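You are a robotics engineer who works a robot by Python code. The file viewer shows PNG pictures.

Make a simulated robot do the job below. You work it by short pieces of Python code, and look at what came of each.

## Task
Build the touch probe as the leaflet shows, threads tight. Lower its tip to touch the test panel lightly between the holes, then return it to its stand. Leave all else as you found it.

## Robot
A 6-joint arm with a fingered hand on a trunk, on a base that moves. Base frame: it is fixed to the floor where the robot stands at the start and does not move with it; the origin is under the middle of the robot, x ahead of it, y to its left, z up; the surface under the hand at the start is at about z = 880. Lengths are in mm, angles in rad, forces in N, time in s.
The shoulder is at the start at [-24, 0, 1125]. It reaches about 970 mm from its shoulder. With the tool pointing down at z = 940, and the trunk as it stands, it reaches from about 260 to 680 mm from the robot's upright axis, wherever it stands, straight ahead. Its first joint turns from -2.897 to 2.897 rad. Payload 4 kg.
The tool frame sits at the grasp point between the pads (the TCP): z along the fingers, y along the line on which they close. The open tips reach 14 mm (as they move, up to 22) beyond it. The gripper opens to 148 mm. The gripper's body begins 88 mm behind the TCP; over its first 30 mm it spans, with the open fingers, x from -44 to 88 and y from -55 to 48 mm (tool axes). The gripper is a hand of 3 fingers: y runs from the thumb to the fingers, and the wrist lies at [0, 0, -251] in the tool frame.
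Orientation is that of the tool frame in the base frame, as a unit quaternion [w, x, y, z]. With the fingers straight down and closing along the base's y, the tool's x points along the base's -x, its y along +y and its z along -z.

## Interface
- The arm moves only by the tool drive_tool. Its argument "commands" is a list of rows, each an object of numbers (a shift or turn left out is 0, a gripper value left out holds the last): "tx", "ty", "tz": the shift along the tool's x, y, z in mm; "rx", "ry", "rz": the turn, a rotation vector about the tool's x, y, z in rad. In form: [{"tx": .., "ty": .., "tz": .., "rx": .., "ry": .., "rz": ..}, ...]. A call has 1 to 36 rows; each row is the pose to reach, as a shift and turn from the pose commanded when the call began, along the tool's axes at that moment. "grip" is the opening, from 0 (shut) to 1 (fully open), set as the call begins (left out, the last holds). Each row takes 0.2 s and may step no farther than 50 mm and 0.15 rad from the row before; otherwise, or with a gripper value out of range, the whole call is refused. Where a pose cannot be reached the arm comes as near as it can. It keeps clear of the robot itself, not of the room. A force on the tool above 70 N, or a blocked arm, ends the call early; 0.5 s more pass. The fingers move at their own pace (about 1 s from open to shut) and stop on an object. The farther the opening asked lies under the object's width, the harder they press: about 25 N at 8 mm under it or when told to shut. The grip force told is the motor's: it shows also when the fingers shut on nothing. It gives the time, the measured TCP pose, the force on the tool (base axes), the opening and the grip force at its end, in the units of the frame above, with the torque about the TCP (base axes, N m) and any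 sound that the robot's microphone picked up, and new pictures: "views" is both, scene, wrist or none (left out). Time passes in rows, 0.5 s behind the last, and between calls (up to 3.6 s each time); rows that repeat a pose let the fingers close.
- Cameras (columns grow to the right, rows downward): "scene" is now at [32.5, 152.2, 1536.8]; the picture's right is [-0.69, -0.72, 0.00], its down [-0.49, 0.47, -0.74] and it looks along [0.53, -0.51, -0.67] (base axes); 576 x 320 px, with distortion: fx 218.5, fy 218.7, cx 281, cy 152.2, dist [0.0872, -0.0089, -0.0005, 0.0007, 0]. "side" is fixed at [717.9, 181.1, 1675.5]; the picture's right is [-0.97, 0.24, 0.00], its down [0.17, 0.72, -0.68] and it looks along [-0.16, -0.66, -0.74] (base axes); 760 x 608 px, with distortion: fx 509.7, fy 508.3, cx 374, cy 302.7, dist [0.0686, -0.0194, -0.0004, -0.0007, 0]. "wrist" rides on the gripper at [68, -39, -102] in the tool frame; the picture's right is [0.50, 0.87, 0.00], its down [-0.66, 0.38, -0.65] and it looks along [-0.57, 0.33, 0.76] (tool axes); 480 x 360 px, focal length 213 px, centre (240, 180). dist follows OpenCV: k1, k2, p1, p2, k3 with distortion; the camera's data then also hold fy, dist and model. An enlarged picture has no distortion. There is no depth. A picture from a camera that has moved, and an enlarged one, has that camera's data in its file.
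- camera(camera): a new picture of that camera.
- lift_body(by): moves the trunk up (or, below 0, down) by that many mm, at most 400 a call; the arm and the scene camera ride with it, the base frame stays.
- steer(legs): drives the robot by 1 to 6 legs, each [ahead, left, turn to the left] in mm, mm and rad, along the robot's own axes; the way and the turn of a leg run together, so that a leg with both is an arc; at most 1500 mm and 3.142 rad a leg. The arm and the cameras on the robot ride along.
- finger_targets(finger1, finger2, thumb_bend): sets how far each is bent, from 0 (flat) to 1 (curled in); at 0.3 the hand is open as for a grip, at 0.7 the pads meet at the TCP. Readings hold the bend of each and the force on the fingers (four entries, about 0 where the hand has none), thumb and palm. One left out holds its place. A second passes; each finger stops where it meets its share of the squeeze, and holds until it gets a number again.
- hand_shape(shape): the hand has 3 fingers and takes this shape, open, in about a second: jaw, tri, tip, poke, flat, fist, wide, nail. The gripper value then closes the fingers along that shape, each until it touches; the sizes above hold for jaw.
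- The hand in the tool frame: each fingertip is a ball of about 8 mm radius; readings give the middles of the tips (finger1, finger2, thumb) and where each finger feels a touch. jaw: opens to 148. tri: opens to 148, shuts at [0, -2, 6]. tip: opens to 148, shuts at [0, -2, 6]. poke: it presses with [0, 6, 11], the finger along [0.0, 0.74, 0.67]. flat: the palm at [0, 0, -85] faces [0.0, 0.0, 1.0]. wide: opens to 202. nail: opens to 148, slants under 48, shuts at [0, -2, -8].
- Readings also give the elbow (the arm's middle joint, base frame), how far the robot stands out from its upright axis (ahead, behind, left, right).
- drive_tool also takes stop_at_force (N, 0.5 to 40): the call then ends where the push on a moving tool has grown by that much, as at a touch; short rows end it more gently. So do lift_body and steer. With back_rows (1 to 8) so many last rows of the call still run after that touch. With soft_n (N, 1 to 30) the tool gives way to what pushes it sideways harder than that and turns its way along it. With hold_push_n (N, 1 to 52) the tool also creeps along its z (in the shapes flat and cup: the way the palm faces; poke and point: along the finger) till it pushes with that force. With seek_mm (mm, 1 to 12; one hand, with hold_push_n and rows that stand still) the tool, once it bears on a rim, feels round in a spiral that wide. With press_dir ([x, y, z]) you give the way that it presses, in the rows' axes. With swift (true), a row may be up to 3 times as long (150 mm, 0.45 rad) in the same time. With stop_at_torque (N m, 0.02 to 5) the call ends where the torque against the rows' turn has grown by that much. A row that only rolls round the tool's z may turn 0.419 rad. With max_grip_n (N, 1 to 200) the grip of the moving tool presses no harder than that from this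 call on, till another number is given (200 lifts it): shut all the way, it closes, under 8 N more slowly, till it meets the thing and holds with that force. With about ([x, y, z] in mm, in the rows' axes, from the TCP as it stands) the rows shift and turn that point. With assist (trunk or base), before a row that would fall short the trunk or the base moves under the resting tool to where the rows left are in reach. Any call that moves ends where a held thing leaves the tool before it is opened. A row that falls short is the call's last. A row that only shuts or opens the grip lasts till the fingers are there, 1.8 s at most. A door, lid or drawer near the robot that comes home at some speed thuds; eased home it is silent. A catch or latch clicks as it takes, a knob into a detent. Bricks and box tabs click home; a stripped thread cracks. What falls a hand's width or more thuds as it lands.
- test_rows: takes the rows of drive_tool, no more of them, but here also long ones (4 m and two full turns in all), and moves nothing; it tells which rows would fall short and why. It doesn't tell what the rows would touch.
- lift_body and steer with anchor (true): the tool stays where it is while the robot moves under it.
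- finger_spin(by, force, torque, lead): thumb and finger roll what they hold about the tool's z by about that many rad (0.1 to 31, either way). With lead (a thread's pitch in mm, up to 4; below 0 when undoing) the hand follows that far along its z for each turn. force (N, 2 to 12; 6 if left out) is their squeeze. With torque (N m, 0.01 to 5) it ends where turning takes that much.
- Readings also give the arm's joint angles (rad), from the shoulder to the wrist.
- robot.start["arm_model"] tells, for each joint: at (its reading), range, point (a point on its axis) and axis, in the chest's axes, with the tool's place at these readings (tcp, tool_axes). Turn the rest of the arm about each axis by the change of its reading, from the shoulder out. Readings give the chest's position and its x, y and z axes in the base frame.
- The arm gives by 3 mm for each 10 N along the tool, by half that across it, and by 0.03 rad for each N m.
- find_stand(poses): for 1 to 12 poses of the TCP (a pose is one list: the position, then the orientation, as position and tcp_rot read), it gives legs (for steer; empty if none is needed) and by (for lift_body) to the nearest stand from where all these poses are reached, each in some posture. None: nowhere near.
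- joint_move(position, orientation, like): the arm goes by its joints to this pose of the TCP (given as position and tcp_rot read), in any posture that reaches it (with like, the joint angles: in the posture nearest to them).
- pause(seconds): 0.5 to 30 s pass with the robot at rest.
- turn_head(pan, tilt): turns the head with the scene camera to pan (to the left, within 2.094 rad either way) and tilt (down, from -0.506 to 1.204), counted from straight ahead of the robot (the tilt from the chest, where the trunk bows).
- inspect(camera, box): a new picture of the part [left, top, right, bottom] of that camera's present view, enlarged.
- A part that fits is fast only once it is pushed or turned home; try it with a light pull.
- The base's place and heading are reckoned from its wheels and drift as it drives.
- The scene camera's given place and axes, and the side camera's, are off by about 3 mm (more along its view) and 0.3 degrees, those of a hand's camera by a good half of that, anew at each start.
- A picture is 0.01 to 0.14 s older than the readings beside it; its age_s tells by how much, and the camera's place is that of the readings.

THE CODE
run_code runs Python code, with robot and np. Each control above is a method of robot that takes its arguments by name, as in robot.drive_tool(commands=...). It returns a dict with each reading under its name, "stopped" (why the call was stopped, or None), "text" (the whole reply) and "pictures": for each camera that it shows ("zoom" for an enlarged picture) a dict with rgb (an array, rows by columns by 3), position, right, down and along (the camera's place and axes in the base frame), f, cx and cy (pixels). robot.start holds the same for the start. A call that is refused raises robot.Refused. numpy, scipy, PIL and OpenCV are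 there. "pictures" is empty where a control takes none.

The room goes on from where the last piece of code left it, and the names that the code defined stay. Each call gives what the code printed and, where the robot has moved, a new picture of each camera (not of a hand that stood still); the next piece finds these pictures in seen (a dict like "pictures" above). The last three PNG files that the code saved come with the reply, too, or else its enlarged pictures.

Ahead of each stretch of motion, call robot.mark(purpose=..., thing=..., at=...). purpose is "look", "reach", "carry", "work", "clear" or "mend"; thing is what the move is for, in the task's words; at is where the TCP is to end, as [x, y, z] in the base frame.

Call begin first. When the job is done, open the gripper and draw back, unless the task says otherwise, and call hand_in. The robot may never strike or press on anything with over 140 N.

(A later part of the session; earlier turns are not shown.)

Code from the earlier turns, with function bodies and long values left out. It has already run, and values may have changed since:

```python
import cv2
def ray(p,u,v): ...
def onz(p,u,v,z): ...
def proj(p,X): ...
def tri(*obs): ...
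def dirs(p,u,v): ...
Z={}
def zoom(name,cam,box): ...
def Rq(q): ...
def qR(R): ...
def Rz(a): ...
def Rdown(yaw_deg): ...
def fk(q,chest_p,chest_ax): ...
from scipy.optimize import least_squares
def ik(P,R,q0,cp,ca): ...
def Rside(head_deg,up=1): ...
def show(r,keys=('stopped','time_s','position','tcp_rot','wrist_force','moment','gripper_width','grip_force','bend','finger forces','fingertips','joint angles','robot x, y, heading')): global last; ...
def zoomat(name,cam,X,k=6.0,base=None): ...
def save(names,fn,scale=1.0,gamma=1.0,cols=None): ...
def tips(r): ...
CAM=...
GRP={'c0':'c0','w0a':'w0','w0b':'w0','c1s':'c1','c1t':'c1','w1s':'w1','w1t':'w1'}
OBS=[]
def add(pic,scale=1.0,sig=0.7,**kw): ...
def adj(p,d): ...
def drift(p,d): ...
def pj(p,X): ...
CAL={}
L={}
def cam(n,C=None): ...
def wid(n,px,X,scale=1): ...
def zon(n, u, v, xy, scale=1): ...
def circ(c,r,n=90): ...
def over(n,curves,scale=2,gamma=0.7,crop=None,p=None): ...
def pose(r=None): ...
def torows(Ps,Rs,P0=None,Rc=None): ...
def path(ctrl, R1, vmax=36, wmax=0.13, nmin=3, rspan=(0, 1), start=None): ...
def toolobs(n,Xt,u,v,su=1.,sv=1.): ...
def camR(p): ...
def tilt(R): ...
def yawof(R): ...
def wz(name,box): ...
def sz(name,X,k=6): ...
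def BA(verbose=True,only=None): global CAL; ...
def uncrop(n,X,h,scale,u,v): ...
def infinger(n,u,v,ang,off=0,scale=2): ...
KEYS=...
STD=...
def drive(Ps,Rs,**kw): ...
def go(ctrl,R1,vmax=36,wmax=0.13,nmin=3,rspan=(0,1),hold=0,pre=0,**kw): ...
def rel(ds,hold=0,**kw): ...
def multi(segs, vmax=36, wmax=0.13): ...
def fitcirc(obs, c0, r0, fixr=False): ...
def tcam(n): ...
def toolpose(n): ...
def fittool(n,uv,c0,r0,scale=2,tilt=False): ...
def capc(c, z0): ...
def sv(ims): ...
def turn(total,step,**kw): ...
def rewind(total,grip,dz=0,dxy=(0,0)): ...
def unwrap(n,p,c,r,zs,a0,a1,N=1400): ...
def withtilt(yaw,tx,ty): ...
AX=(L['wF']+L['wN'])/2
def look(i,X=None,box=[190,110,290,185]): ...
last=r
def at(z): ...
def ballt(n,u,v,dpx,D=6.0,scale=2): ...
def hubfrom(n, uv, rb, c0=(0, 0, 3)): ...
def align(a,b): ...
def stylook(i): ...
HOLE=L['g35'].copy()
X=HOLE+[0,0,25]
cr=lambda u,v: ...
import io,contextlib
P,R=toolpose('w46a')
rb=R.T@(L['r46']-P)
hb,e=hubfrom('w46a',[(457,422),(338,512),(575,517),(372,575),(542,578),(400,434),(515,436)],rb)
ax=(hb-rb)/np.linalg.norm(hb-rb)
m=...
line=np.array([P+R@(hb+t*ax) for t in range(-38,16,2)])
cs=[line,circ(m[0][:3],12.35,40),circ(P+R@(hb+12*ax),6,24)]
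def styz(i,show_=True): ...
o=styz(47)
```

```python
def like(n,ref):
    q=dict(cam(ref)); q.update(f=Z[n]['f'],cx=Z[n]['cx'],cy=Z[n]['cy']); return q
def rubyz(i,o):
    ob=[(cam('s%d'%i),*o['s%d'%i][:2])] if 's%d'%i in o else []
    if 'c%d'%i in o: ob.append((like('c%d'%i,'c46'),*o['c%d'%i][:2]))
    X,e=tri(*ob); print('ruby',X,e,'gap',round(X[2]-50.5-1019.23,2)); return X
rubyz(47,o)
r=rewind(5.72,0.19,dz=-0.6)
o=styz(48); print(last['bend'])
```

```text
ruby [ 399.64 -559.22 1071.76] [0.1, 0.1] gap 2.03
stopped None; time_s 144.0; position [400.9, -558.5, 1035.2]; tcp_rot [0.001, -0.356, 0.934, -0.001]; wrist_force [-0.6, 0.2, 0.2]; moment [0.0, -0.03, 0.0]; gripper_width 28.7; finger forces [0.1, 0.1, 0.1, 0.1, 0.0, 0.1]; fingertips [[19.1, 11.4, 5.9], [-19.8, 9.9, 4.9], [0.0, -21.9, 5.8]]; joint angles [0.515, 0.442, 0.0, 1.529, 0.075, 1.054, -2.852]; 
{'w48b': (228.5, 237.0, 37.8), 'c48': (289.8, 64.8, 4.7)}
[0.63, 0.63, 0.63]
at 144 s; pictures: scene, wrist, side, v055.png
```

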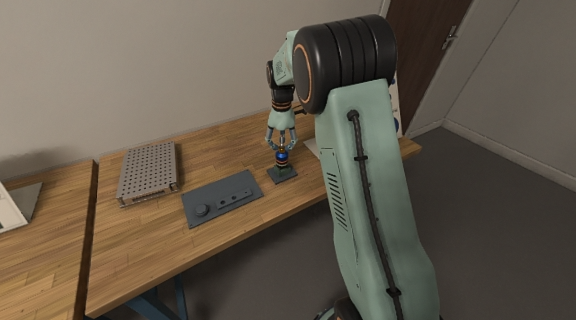

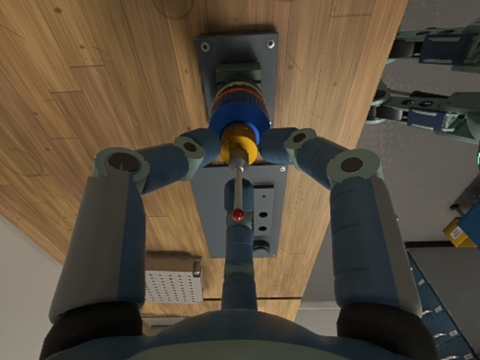

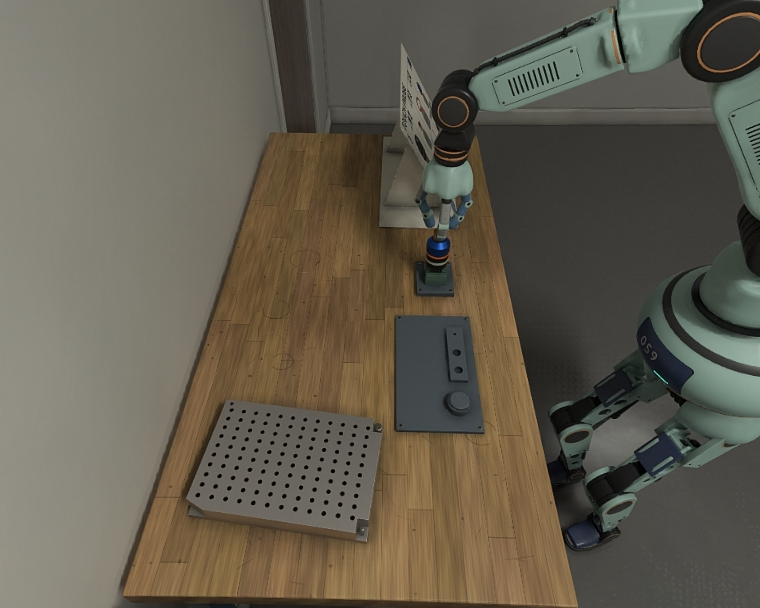

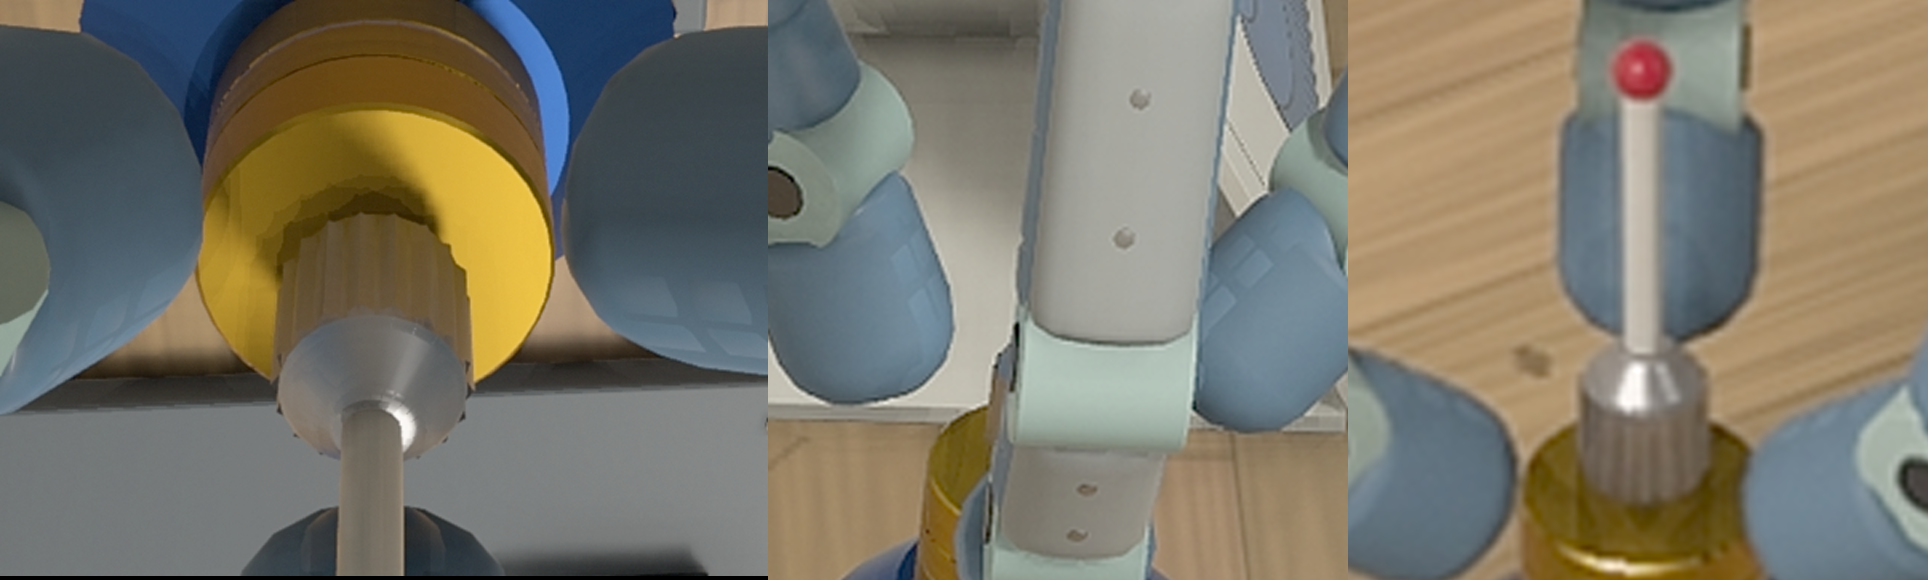

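```python
k=2/1.6
c,e=fittool('w48a',np.array([(375,316),(280,390),(470,390),(305,437),(445,437),(320,331),(430,331)])*k,[0,0,2],5.9); print(c,e)
off=c-[0.5,-0.2,0]
r=robot.drive_tool(commands=[dict(tx=float(off[0]),ty=float(off[1]),tz=0.6)],grip=0.15) if np.linalg.norm(off[:2])>1.2 else None
r=robot.finger_targets(finger1=0.689,finger2=0.689,thumb_bend=0.689); show(r,KEYS+('bend','touch'))
r=turn(5.75,0.36,stop_at_torque=0.08)
o=styz(49); rubyz(49,o)
```

```text
[-0.12 -0.59  1.85] 0.13
stopped None; time_s 145.3; position [401.1, -558.8, 1035.3]; tcp_rot [0.001, -0.355, 0.935, -0.001]; wrist_force [0.0, -0.2, 1.0]; mean force [-0.29, -0.06, -0.04]; moment [0.0, -0.05, 0.03]; gripper_width 5.7; finger forces [3.3, 2.3, 0.0, 0.1, 2.6, 0.0]; fingertips [[11.2, 5.6, 6.7], [-10.9, 5.6, 6.4], [-0.3, -11.9, 6.1]]; joint angles [0.517, 0.442, 0.0, 1.527, 0.075, 1.056, -2.848]; bend [0.67, 0.67, 0.68]; touch [[4.6, 3.6, 7.0], [-6.3, 3.2, 7.4], [0.0, -5.0, 6.7]]; 
stopped None; time_s 148.9; position [399.9, -559.9, 1034.6]; tcp_rot [0.001, -0.588, 0.809, -0.001]; wrist_force [0.8, 0.2, 0.2]; moment [-0.03, 0.01, 0.03]; gripper_width 5.6; finger forces [3.7, 3.8, 0.0, 0.0, 3.0, 0.0]; fingertips [[10.6, 5.7, 5.5], [-9.9, 6.5, 5.4], [0.0, -10.5, 5.7]]; joint angles [0.517, 0.445, 0.0, 1.525, 0.077, 1.056, 2.899]; 
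  turned 5.747 dz -0.7
{'w49b': (247.9, 242.0, 37.1), 's49': (382.7, 239.5, 8.8), 'c49': (289.9, 66.1, 4.8)}
ruby [ 398.57 -560.4  1070.96] [0.12, 0.12] gap 1.23
at 149 s; pictures: scene, wrist, side, v056.png
```

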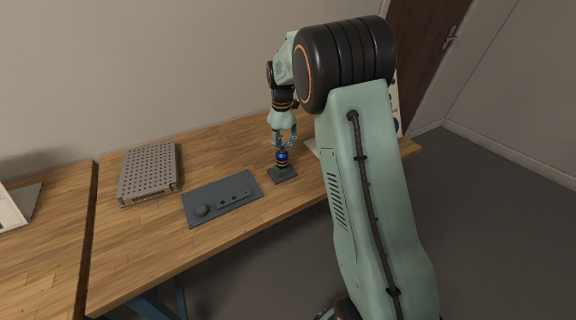

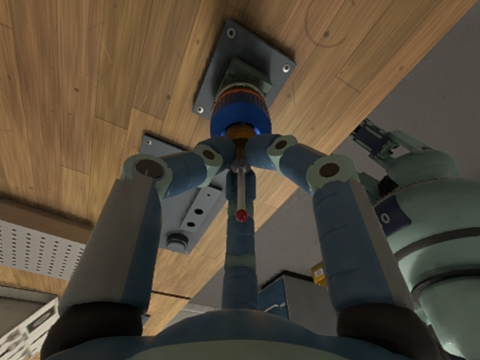

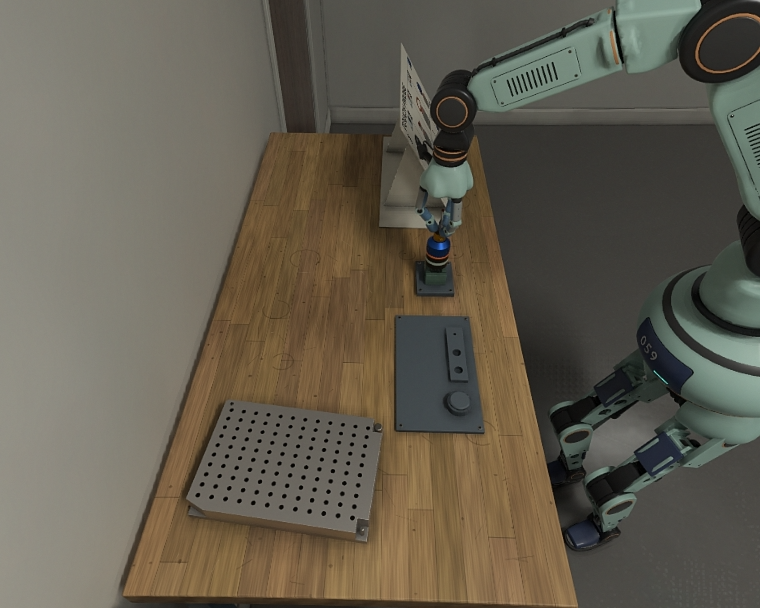

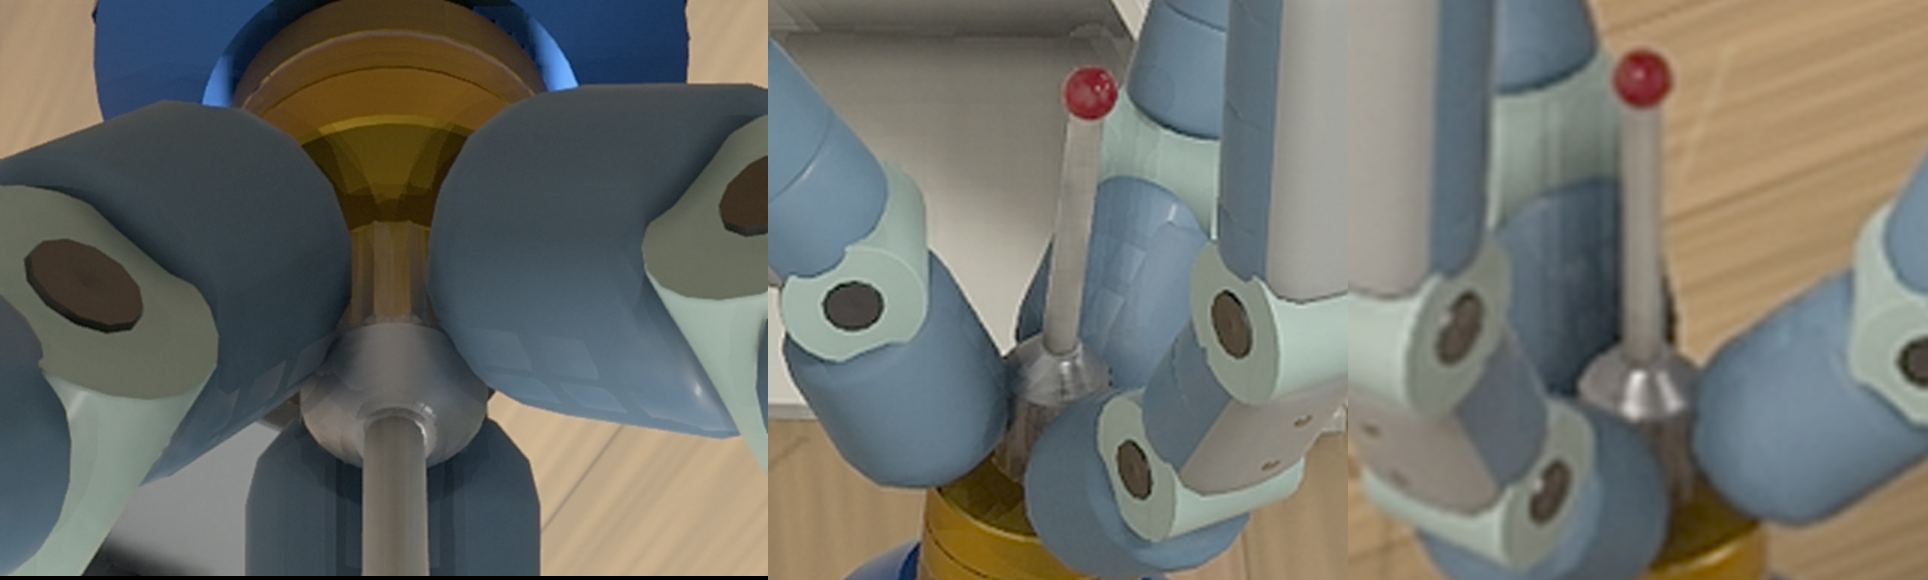

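```python
r=rewind(5.75,0.17,dz=-0.8)
r=robot.finger_targets(finger1=0.692,finger2=0.692,thumb_bend=0.692); show(r,KEYS+('bend','touch'))
r=turn(5.75,0.36,stop_at_torque=0.08)
o=styz(50); rubyz(50,o)
```

```text
stopped None; time_s 153.2; position [398.5, -559.9, 1033.9]; tcp_rot [0.002, -0.358, 0.934, -0.001]; wrist_force [0.5, -0.2, 0.6]; moment [0.02, -0.02, -0.01]; gripper_width 24.4; finger forces [0.0, 0.1, 0.2, 0.1, 0.1, 0.0]; fingertips [[18.1, 10.2, 5.3], [-18.2, 10.9, 5.8], [-0.1, -21.5, 6.0]]; joint angles [0.517, 0.443, 0.0, 1.531, 0.077, 1.051, -2.855]; 
stopped None; time_s 154.5; position [399.6, -560.7, 1034.4]; tcp_rot [0.001, -0.356, 0.935, 0.0]; wrist_force [0.5, 0.5, 2.4]; mean force [0.32, -0.37, 1.18]; moment [0.13, 0.08, 0.01]; gripper_width 5.6; finger forces [6.7, 6.7, 0.1, 0.1, 7.0, 0.0]; fingertips [[12.3, 7.2, 8.4], [-10.3, 7.0, 8.3], [-0.1, -10.0, 6.4]]; joint angles [0.517, 0.443, 0.0, 1.527, 0.079, 1.056, -2.854]; bend [0.66, 0.66, 0.7]; touch [[8.9, 8.1, 15.7], [-9.1, 5.6, 15.5], [0.7, -3.8, 6.6]]; 
stopped stopped in row 16: the held thing left the tool; the commanded pose is now the measured one; time_s 158.1; position [400.5, -560.6, 1037.0]; tcp_rot [-0.001, 0.811, -0.585, 0.001]; wrist_force [2.1, -0.3, 3.7]; moment [-0.06, -0.04, 0.05]; gripper_width 1.3; finger forces [9.0, 2.7, 0.0, 0.0, 0.1, 0.0]; fingertips [[4.9, 4.8, 4.1], [-18.5, 2.7, 8.2], [0.1, -9.9, 6.7]]; joint angles [0.518, 0.445, 0.0, 1.522, 0.077, 1.059, 2.267]; 
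  >> heard pop
  >> stopped in row 16 the held thing left the tool; the commanded pose is now the measured one
  turned 5.121 dz 2.6
{}
Traceback (most recent call last):
  File "code87", line 5, in <module>
    o=styz(50); rubyz(50,o)
                ~~~~~^^^^^^
  File "code85", line 7, in rubyz
    X,e=tri(*ob); print('ruby',X,e,'gap',round(X[2]-50.5-1019.23,2)); return X
        ~~~^^^^^
  File "code2", line 27, in tri
    X=np.linalg.solve(A,b)
numpy.linalg.LinAlgError: Singular matrix
at 158 s; pictures: scene, wrist, side, v057.png
```

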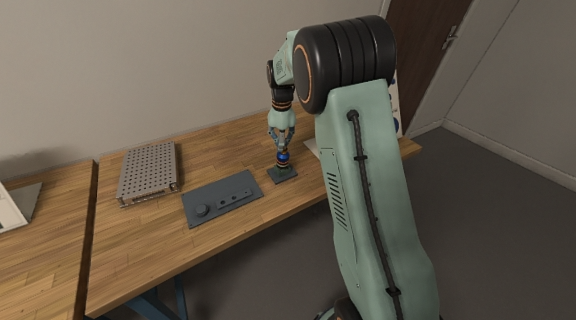

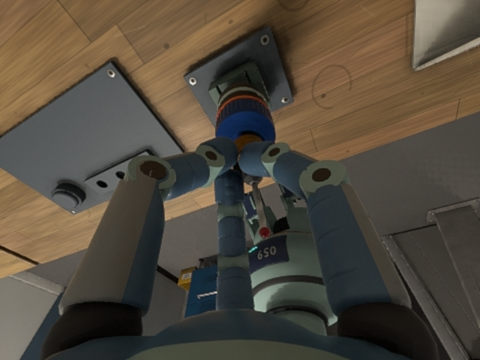

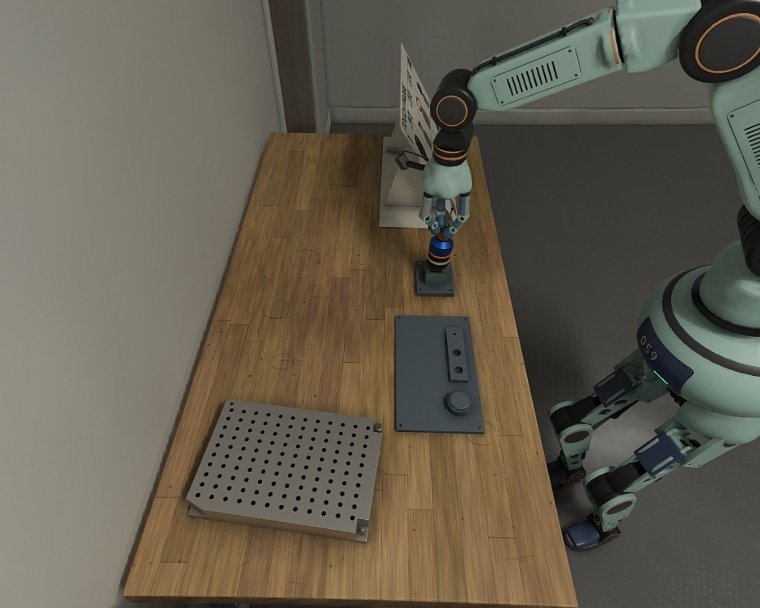

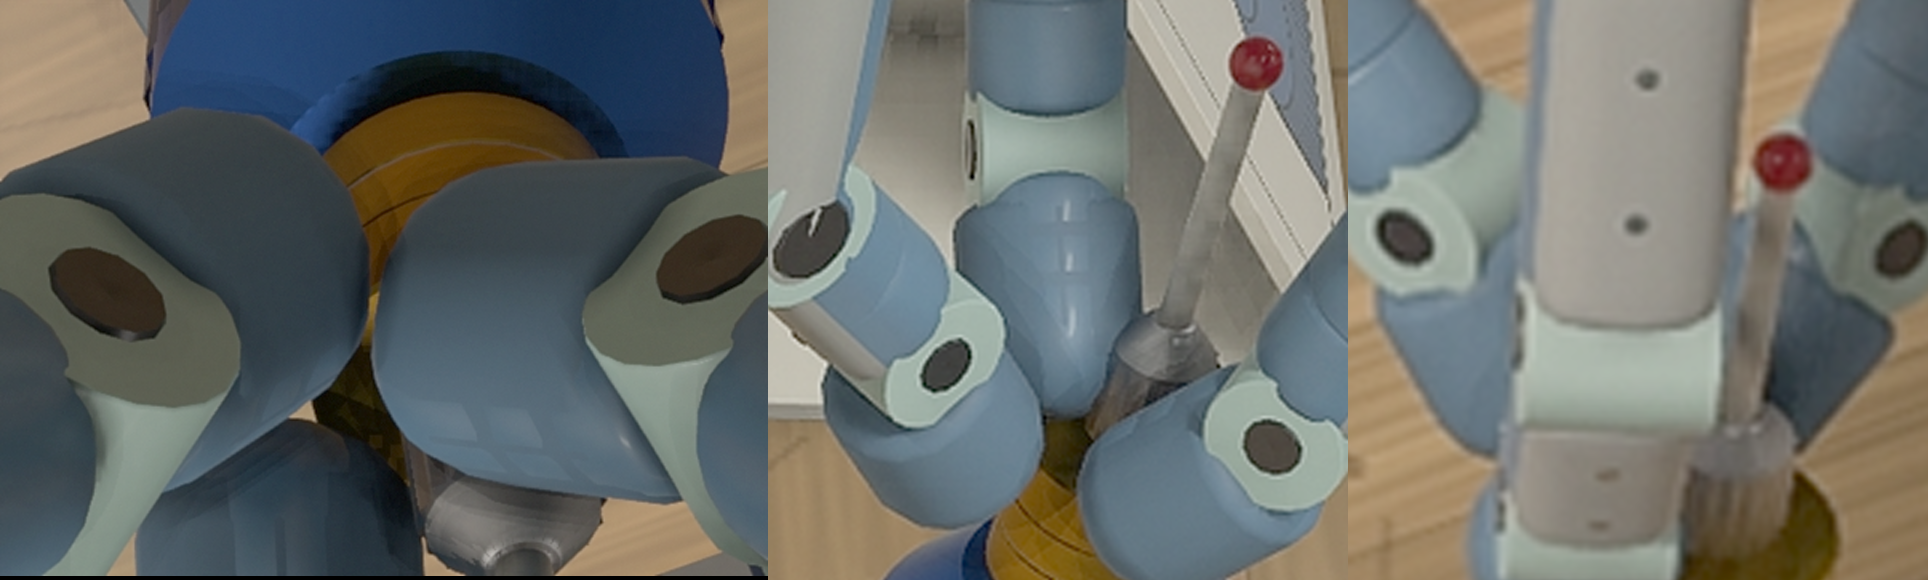

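```python
print(last['text'])
X=AX+[0,0,30]
sz('s50w',X); wz('w50c',[170,70,330,190]); wz('w50d',[200,140,330,250])
sv([over('s50w',[],3,0.6,(X,520))]); sv([over('c50',[],3,0.6)]); sv([over('w50c',[],2,0.6),over('w50d',[],2,0.6)])
```

```text
time_s: 158.1
position: [400.5, -560.6, 1037.0]
tcp_rot: [-0.001, 0.811, -0.585, 0.001]
wrist_force: [2.1, -0.3, 3.7]
moment: [-0.06, -0.04, 0.05]
gripper_width: 1.3
grip_force: 5.6
shape: fingers
bend: [0.71, 0.65, 0.7]
finger forces: [9.0, 2.7, 0.0, 0.0, 0.1, 0.0]
fingertips: [[4.9, 4.8, 4.1], [-18.5, 2.7, 8.2], [0.1, -9.9, 6.7]]
touch: [[3.4, 4.7, 11.0], [-14.9, 4.9, 17.3], -]
joint angles: [0.518, 0.445, 0.0, 1.522, 0.077, 1.059, 2.267]
elbow: [125.8, -392.2, 1422.6]
joints allow a turn about the tool's z of: [0.698, -5.236]
trunk travel left (down, up): [-275.0, 42.0]
robot x, y, heading: [-59.9, -299.6, -0.007]
stands out: [545.0, 278.0, 361.0, 339.0]
chest position: [-113.1, -297.9, 1128.8]
chest axes: [[0.9912, -0.0029, -0.1323], [0.0029, 1.0, 0.0], [0.1323, -0.0004, 0.9912]]
head pan, tilt: [-0.766, 0.738]
heard: pop
stopped in row 16: the held thing left the tool; the commanded pose is now the measured one
at 158 s; pictures: v058.png, v059.png, v060.png
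```

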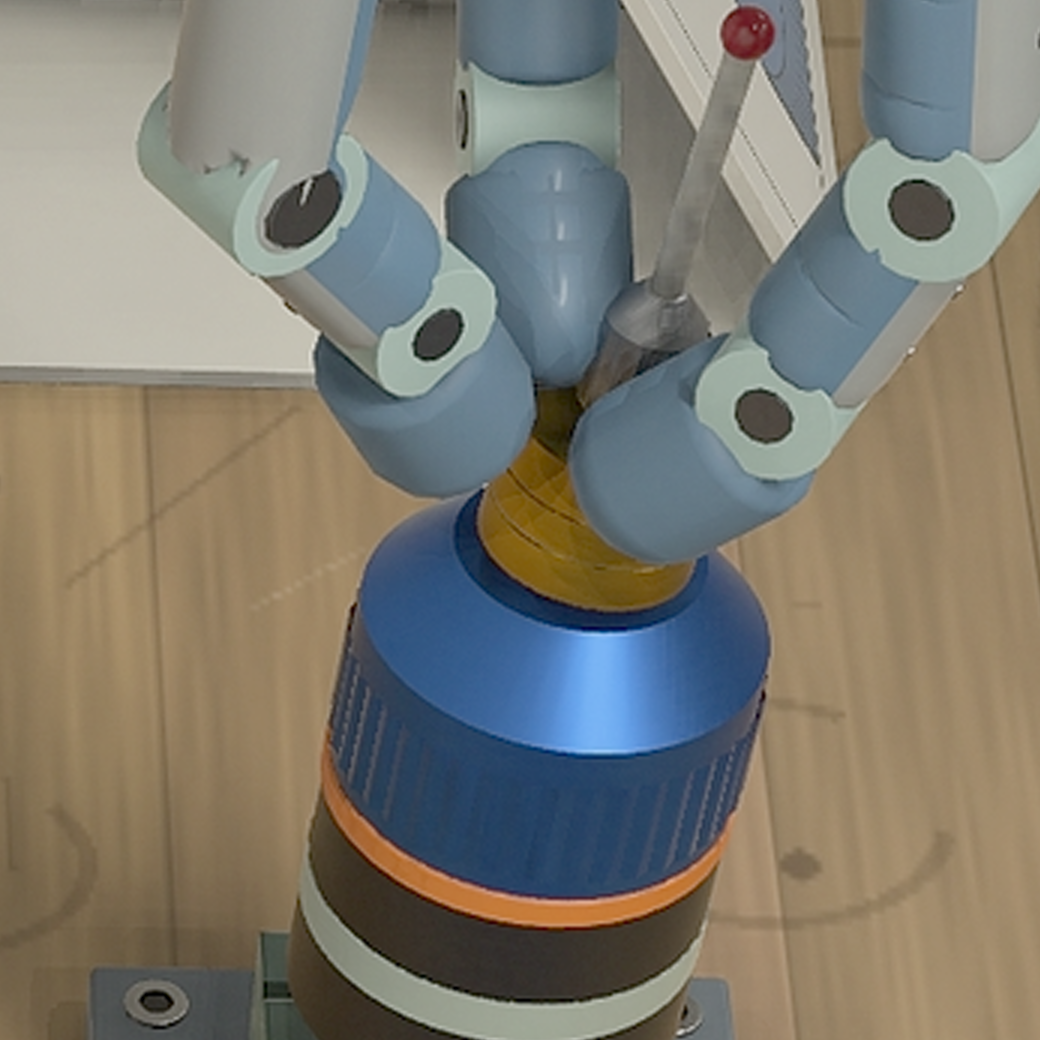

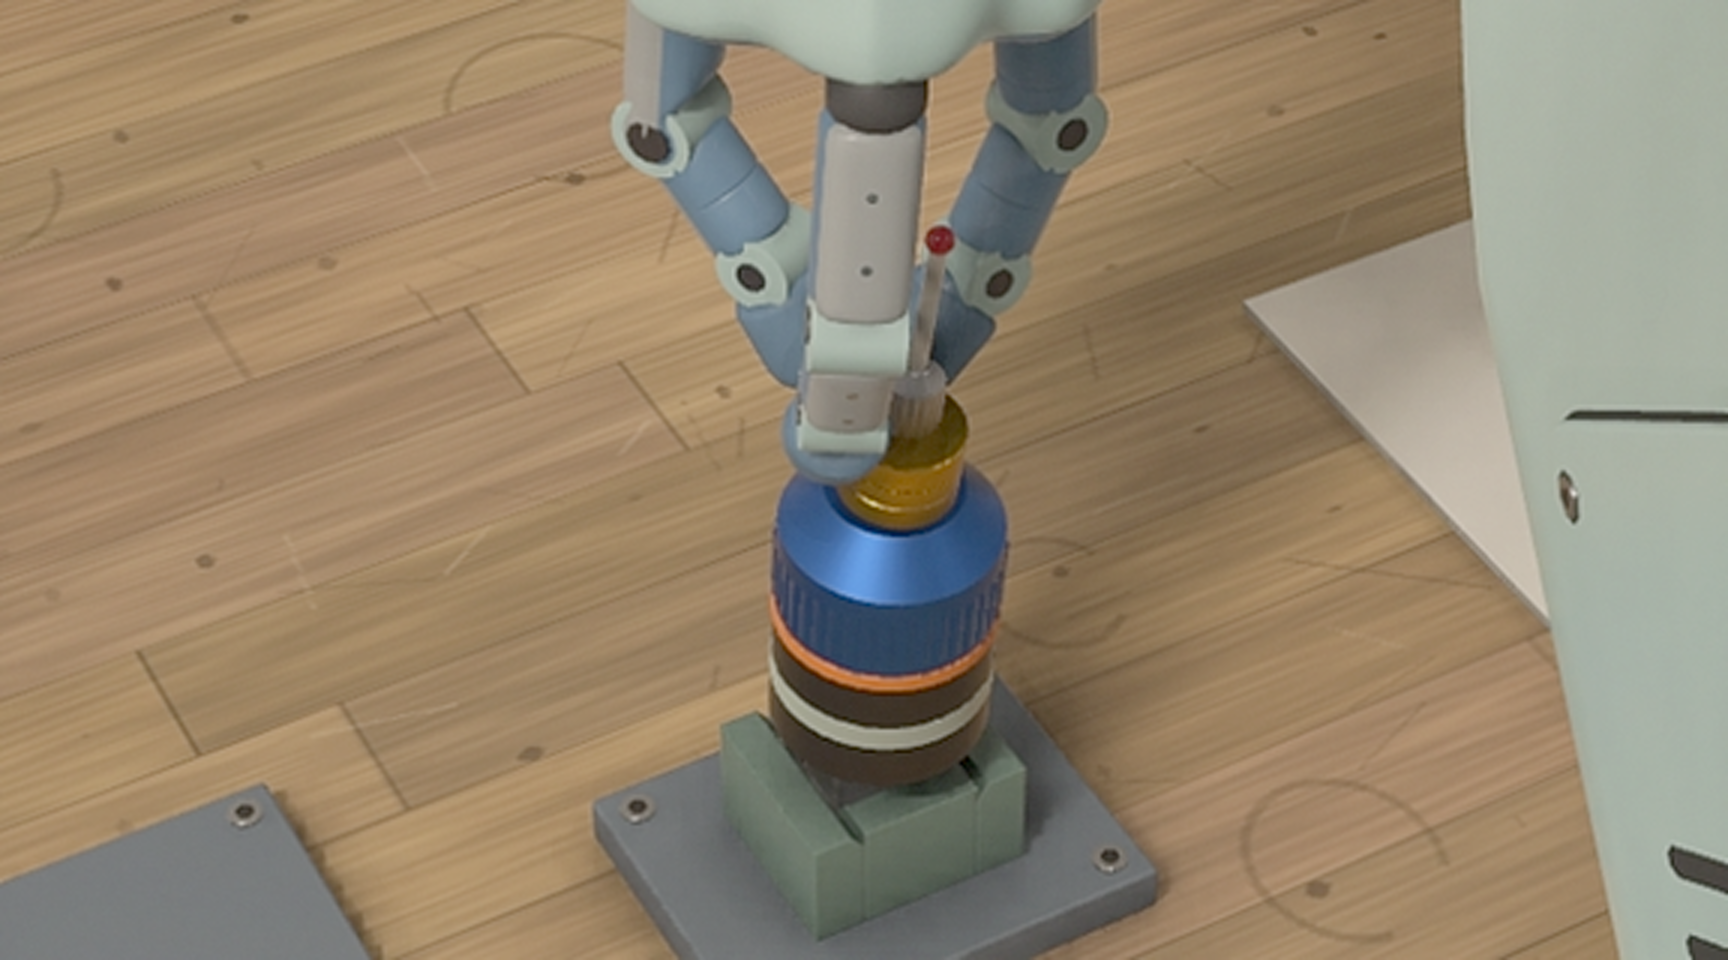

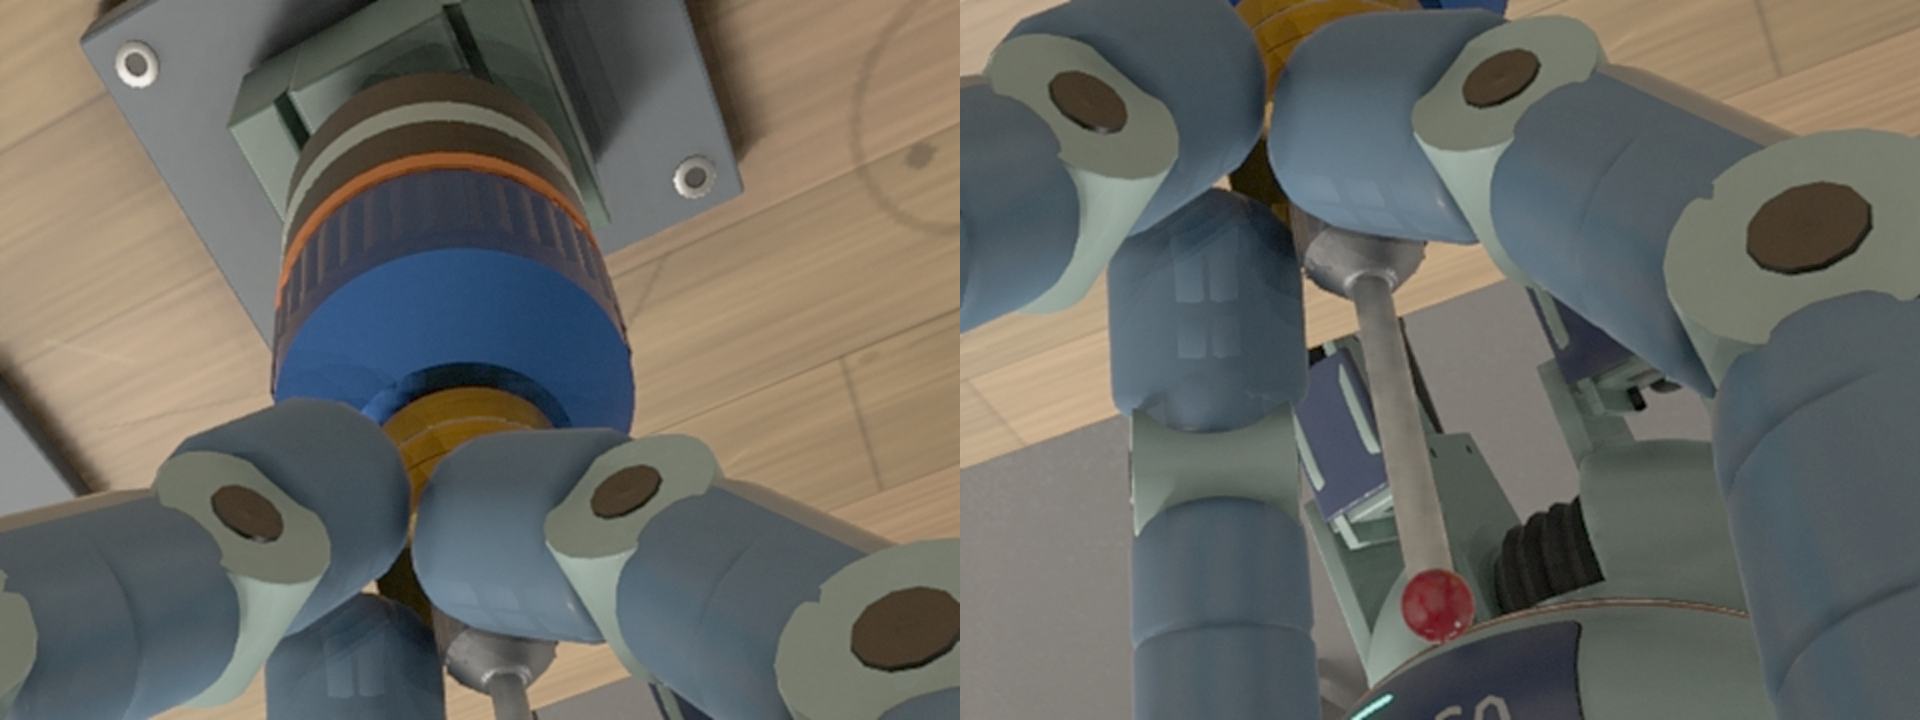

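```python
robot.mark(purpose='mend',thing='gold module and stylus',at=[400.5,-560.6,1040])
r=robot.drive_tool(commands=[dict(tz=-0.4),dict(tz=-1.2),dict(tz=-2.2),dict(tz=-3.0)],grip=0.32); show(r,KEYS); print([(k,r[k]) for k in r if k not in STD])
o=styz(51)
sv([over('c51',[],3,0.6)]); sz('s51w',X); sv([over('s51w',[],3,0.6,(X,520))])
```

```text
stopped None; time_s 160.1; position [398.3, -559.8, 1036.7]; tcp_rot [-0.001, 0.811, -0.585, 0.001]; wrist_force [0.1, -0.6, -0.5]; moment [0.0, 0.0, 0.01]; gripper_width 48.6; finger forces [0.1, 0.0, 0.0, 0.0, 0.0, 0.1]; fingertips [[27.9, 15.7, 5.7], [-27.8, 16.1, 6.3], [-0.1, -32.1, 5.4]]; joint angles [0.518, 0.442, 0.0, 1.522, 0.077, 1.065, 2.267]; 
[]
{'w51b': (231.4, 211.6, 36.9), 's51': (380.9, 240.1, 9.2)}
at 160 s; pictures: scene, wrist, side, v061.png, v062.png, v063.png
```

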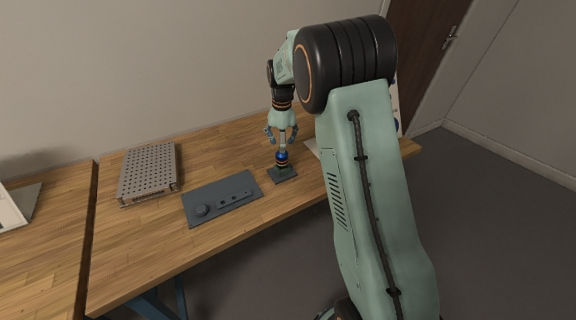

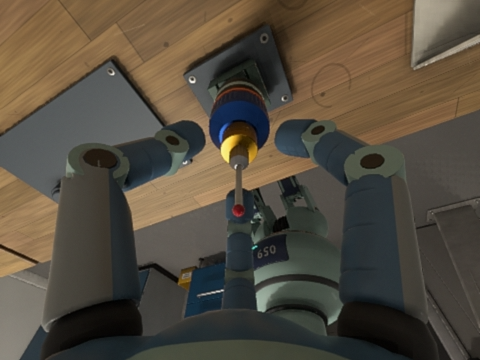

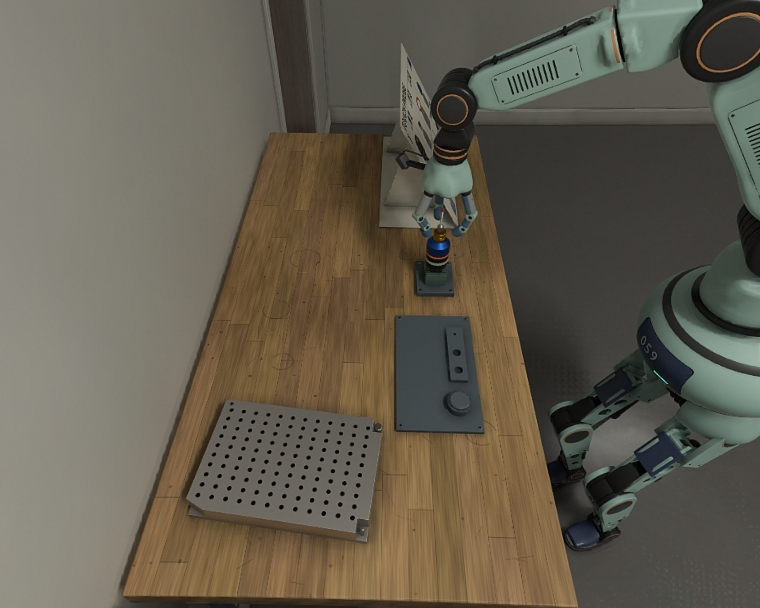

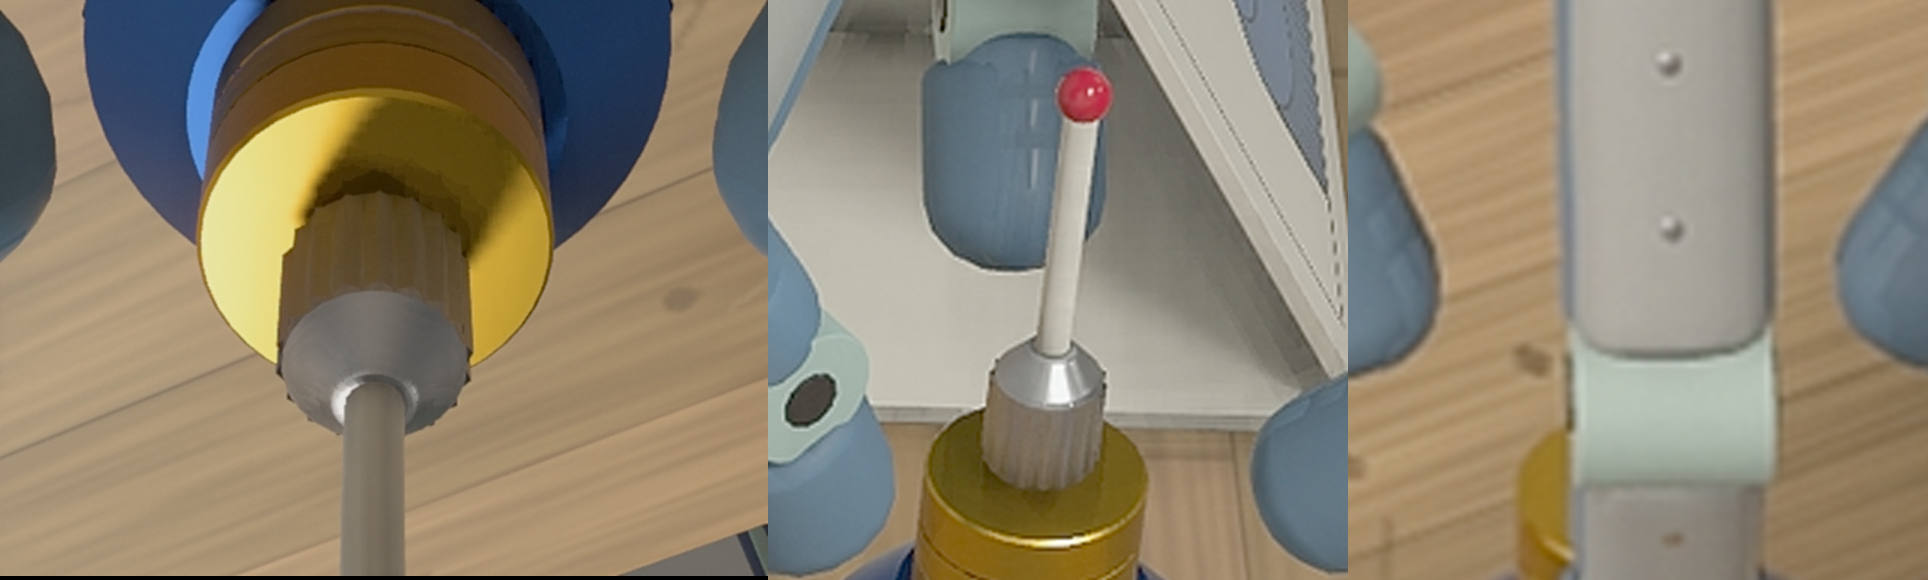

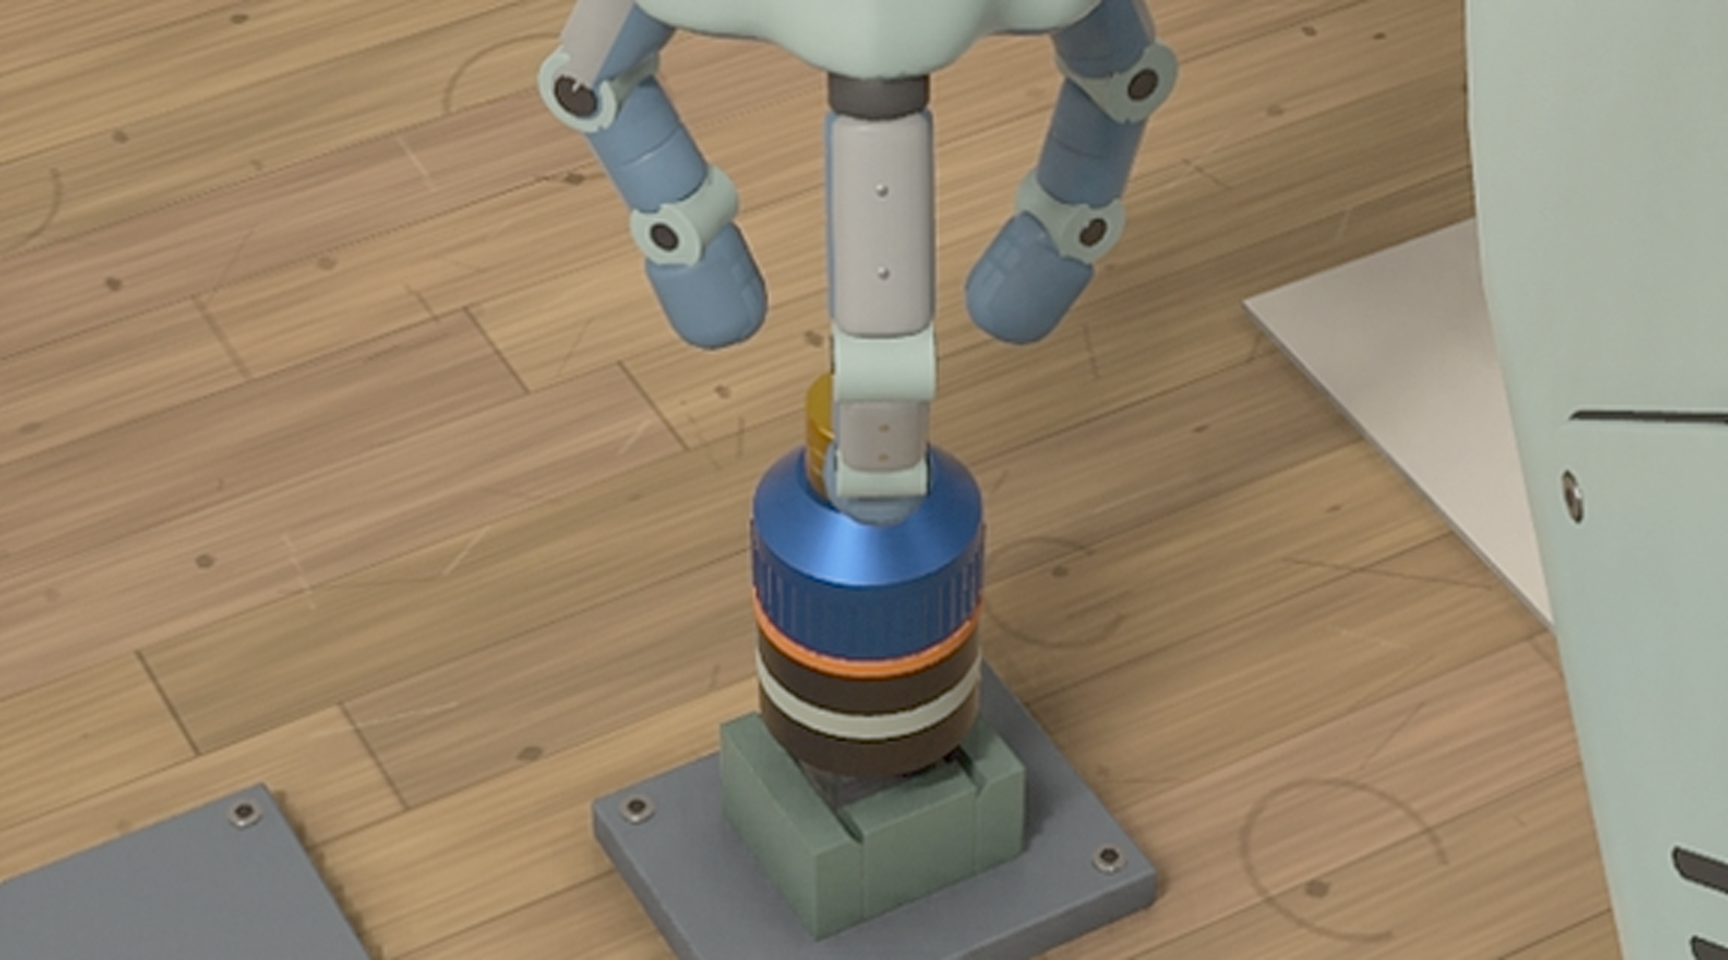

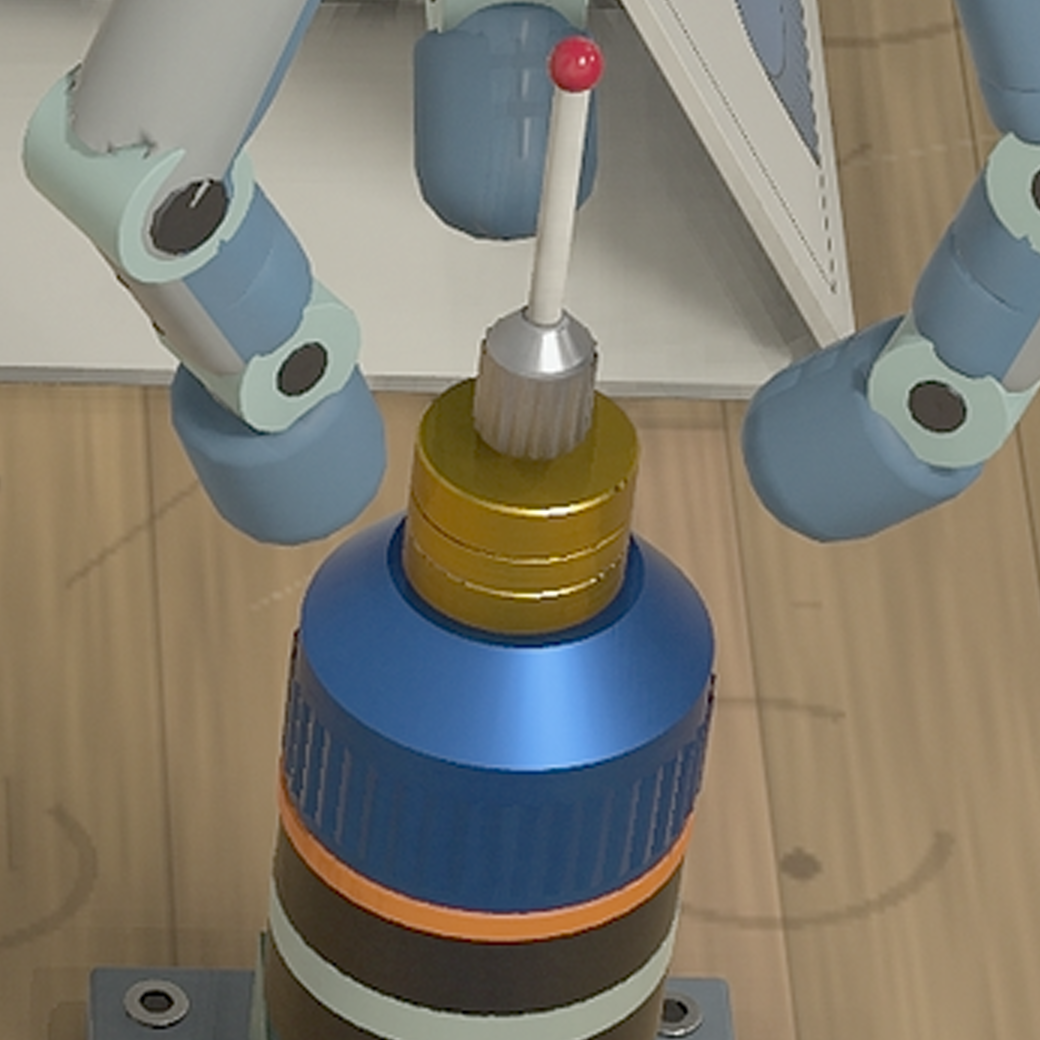

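```python
def autoscrews(n,keys=('st1','st2','st3','st4','scr1','scr2','scr3','scr4'),addit=True):
    p=cam(n); g=Z[n]['rgb'].astype(float).mean(2); H,W=g.shape; found={}
    for k in keys:
        X=L[k]; zc=(X-p['position'])@p['along']
        if zc<20: continue
        q=pj(p,X); s=p['f']/zc
        if not(6*s<q[0]<W-6*s and 6*s<q[1]<H-6*s): continue
        inn=np.concatenate([pj(p,circ(X,r,13)[:-1]) for r in(0.6,1.3)])-q; rng=np.concatenate([pj(p,circ(X,r,17)[:-1]) for r in(2.8,3.4)])-q
        m=max(4,2.5*s); dx=np.arange(-m,m,0.25); U,V=np.meshgrid(q[0]+dx,q[1]+dx); gs=cv2.GaussianBlur(g,(0,0),max(0.5,0.25*s)).astype(np.float32)
        sm=lambda o: np.array([cv2.remap(gs,(U+a-0.5).astype(np.float32),(V+b-0.5).astype(np.float32),cv2.INTER_LINEAR) for a,b in o])
        A=np.log(sm(inn)+5);B=np.log(sm(rng)+5); sc=B.mean(0)-A.mean(0)-0.5*A.std(0)-0.3*B.std(0); i=np.unravel_index(sc.argmax(),sc.shape)
        if sc[i]>0.35 and min(i)>0 and max(i)<len(dx)-1: found[k]=(float(U[i]),float(V[i]))
    if addit: add(n,1,sig=0.6,**found)
    return found
def solvepic(g):
    # pose of one picture group only, landmarks fixed
    ob=[o for o in OBS if GRP.get(o[0])==g and o[1] in L]
    def f(x):
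        C=dict(CAL); C[g]=x
        return np.r_[np.concatenate([(pj(cam(o[0],C),L[o[1]])-o[2:4])/o[4] for o in ob]),x/[.7,.7,.7,2,2,2]]
    s=least_squares(f,np.zeros(6)); CAL[g]=s.x; return np.abs(s.fun[:-6]).max()
def locate(i,boxes=([150,10,330,145],[40,30,220,165],[280,30,460,165])):
    fd={}
    for j,b in enumerate(boxes):
        n='w%d%s'%(i,'pqrs'[j]); wz(n,b); fd.update({(n[-1],k):np.round(v,1).tolist() for k,v in autoscrews(n).items()})
    e=solvepic('w%d'%i); P,R=toolpose(n); print('screws',list(fd),'res',round(e,2),'tool',P,'tilt',1000*R[:2,2],'yaw',round(yawof(R),1)); return P,R
P,R=locate(51)
Xr,e=tri((cam('w51b'),*o['w51b'][:2]),(cam('s51'),*o['s51'][:2])); print('ruby',Xr,e,'gap',Xr[2]-50.5-1019.23,R.T@(Xr-P))
```

```text
screws [('p', 'st1'), ('p', 'st3'), ('p', 'st4'), ('q', 'st1'), ('q', 'scr3'), ('r', 'st4')] res 0.62 tool [ 399.23 -560.63 1037.27] tilt [-1.09  2.73] yaw 108.4
ruby [ 399.41 -560.09 1070.78] [0.21, 0.21] gap 1.048646851071453 [ -0.55  -0.33 -33.51]
at 160 s; pictures: 302_zoom.png, 303_zoom.png, 304_zoom.png
```

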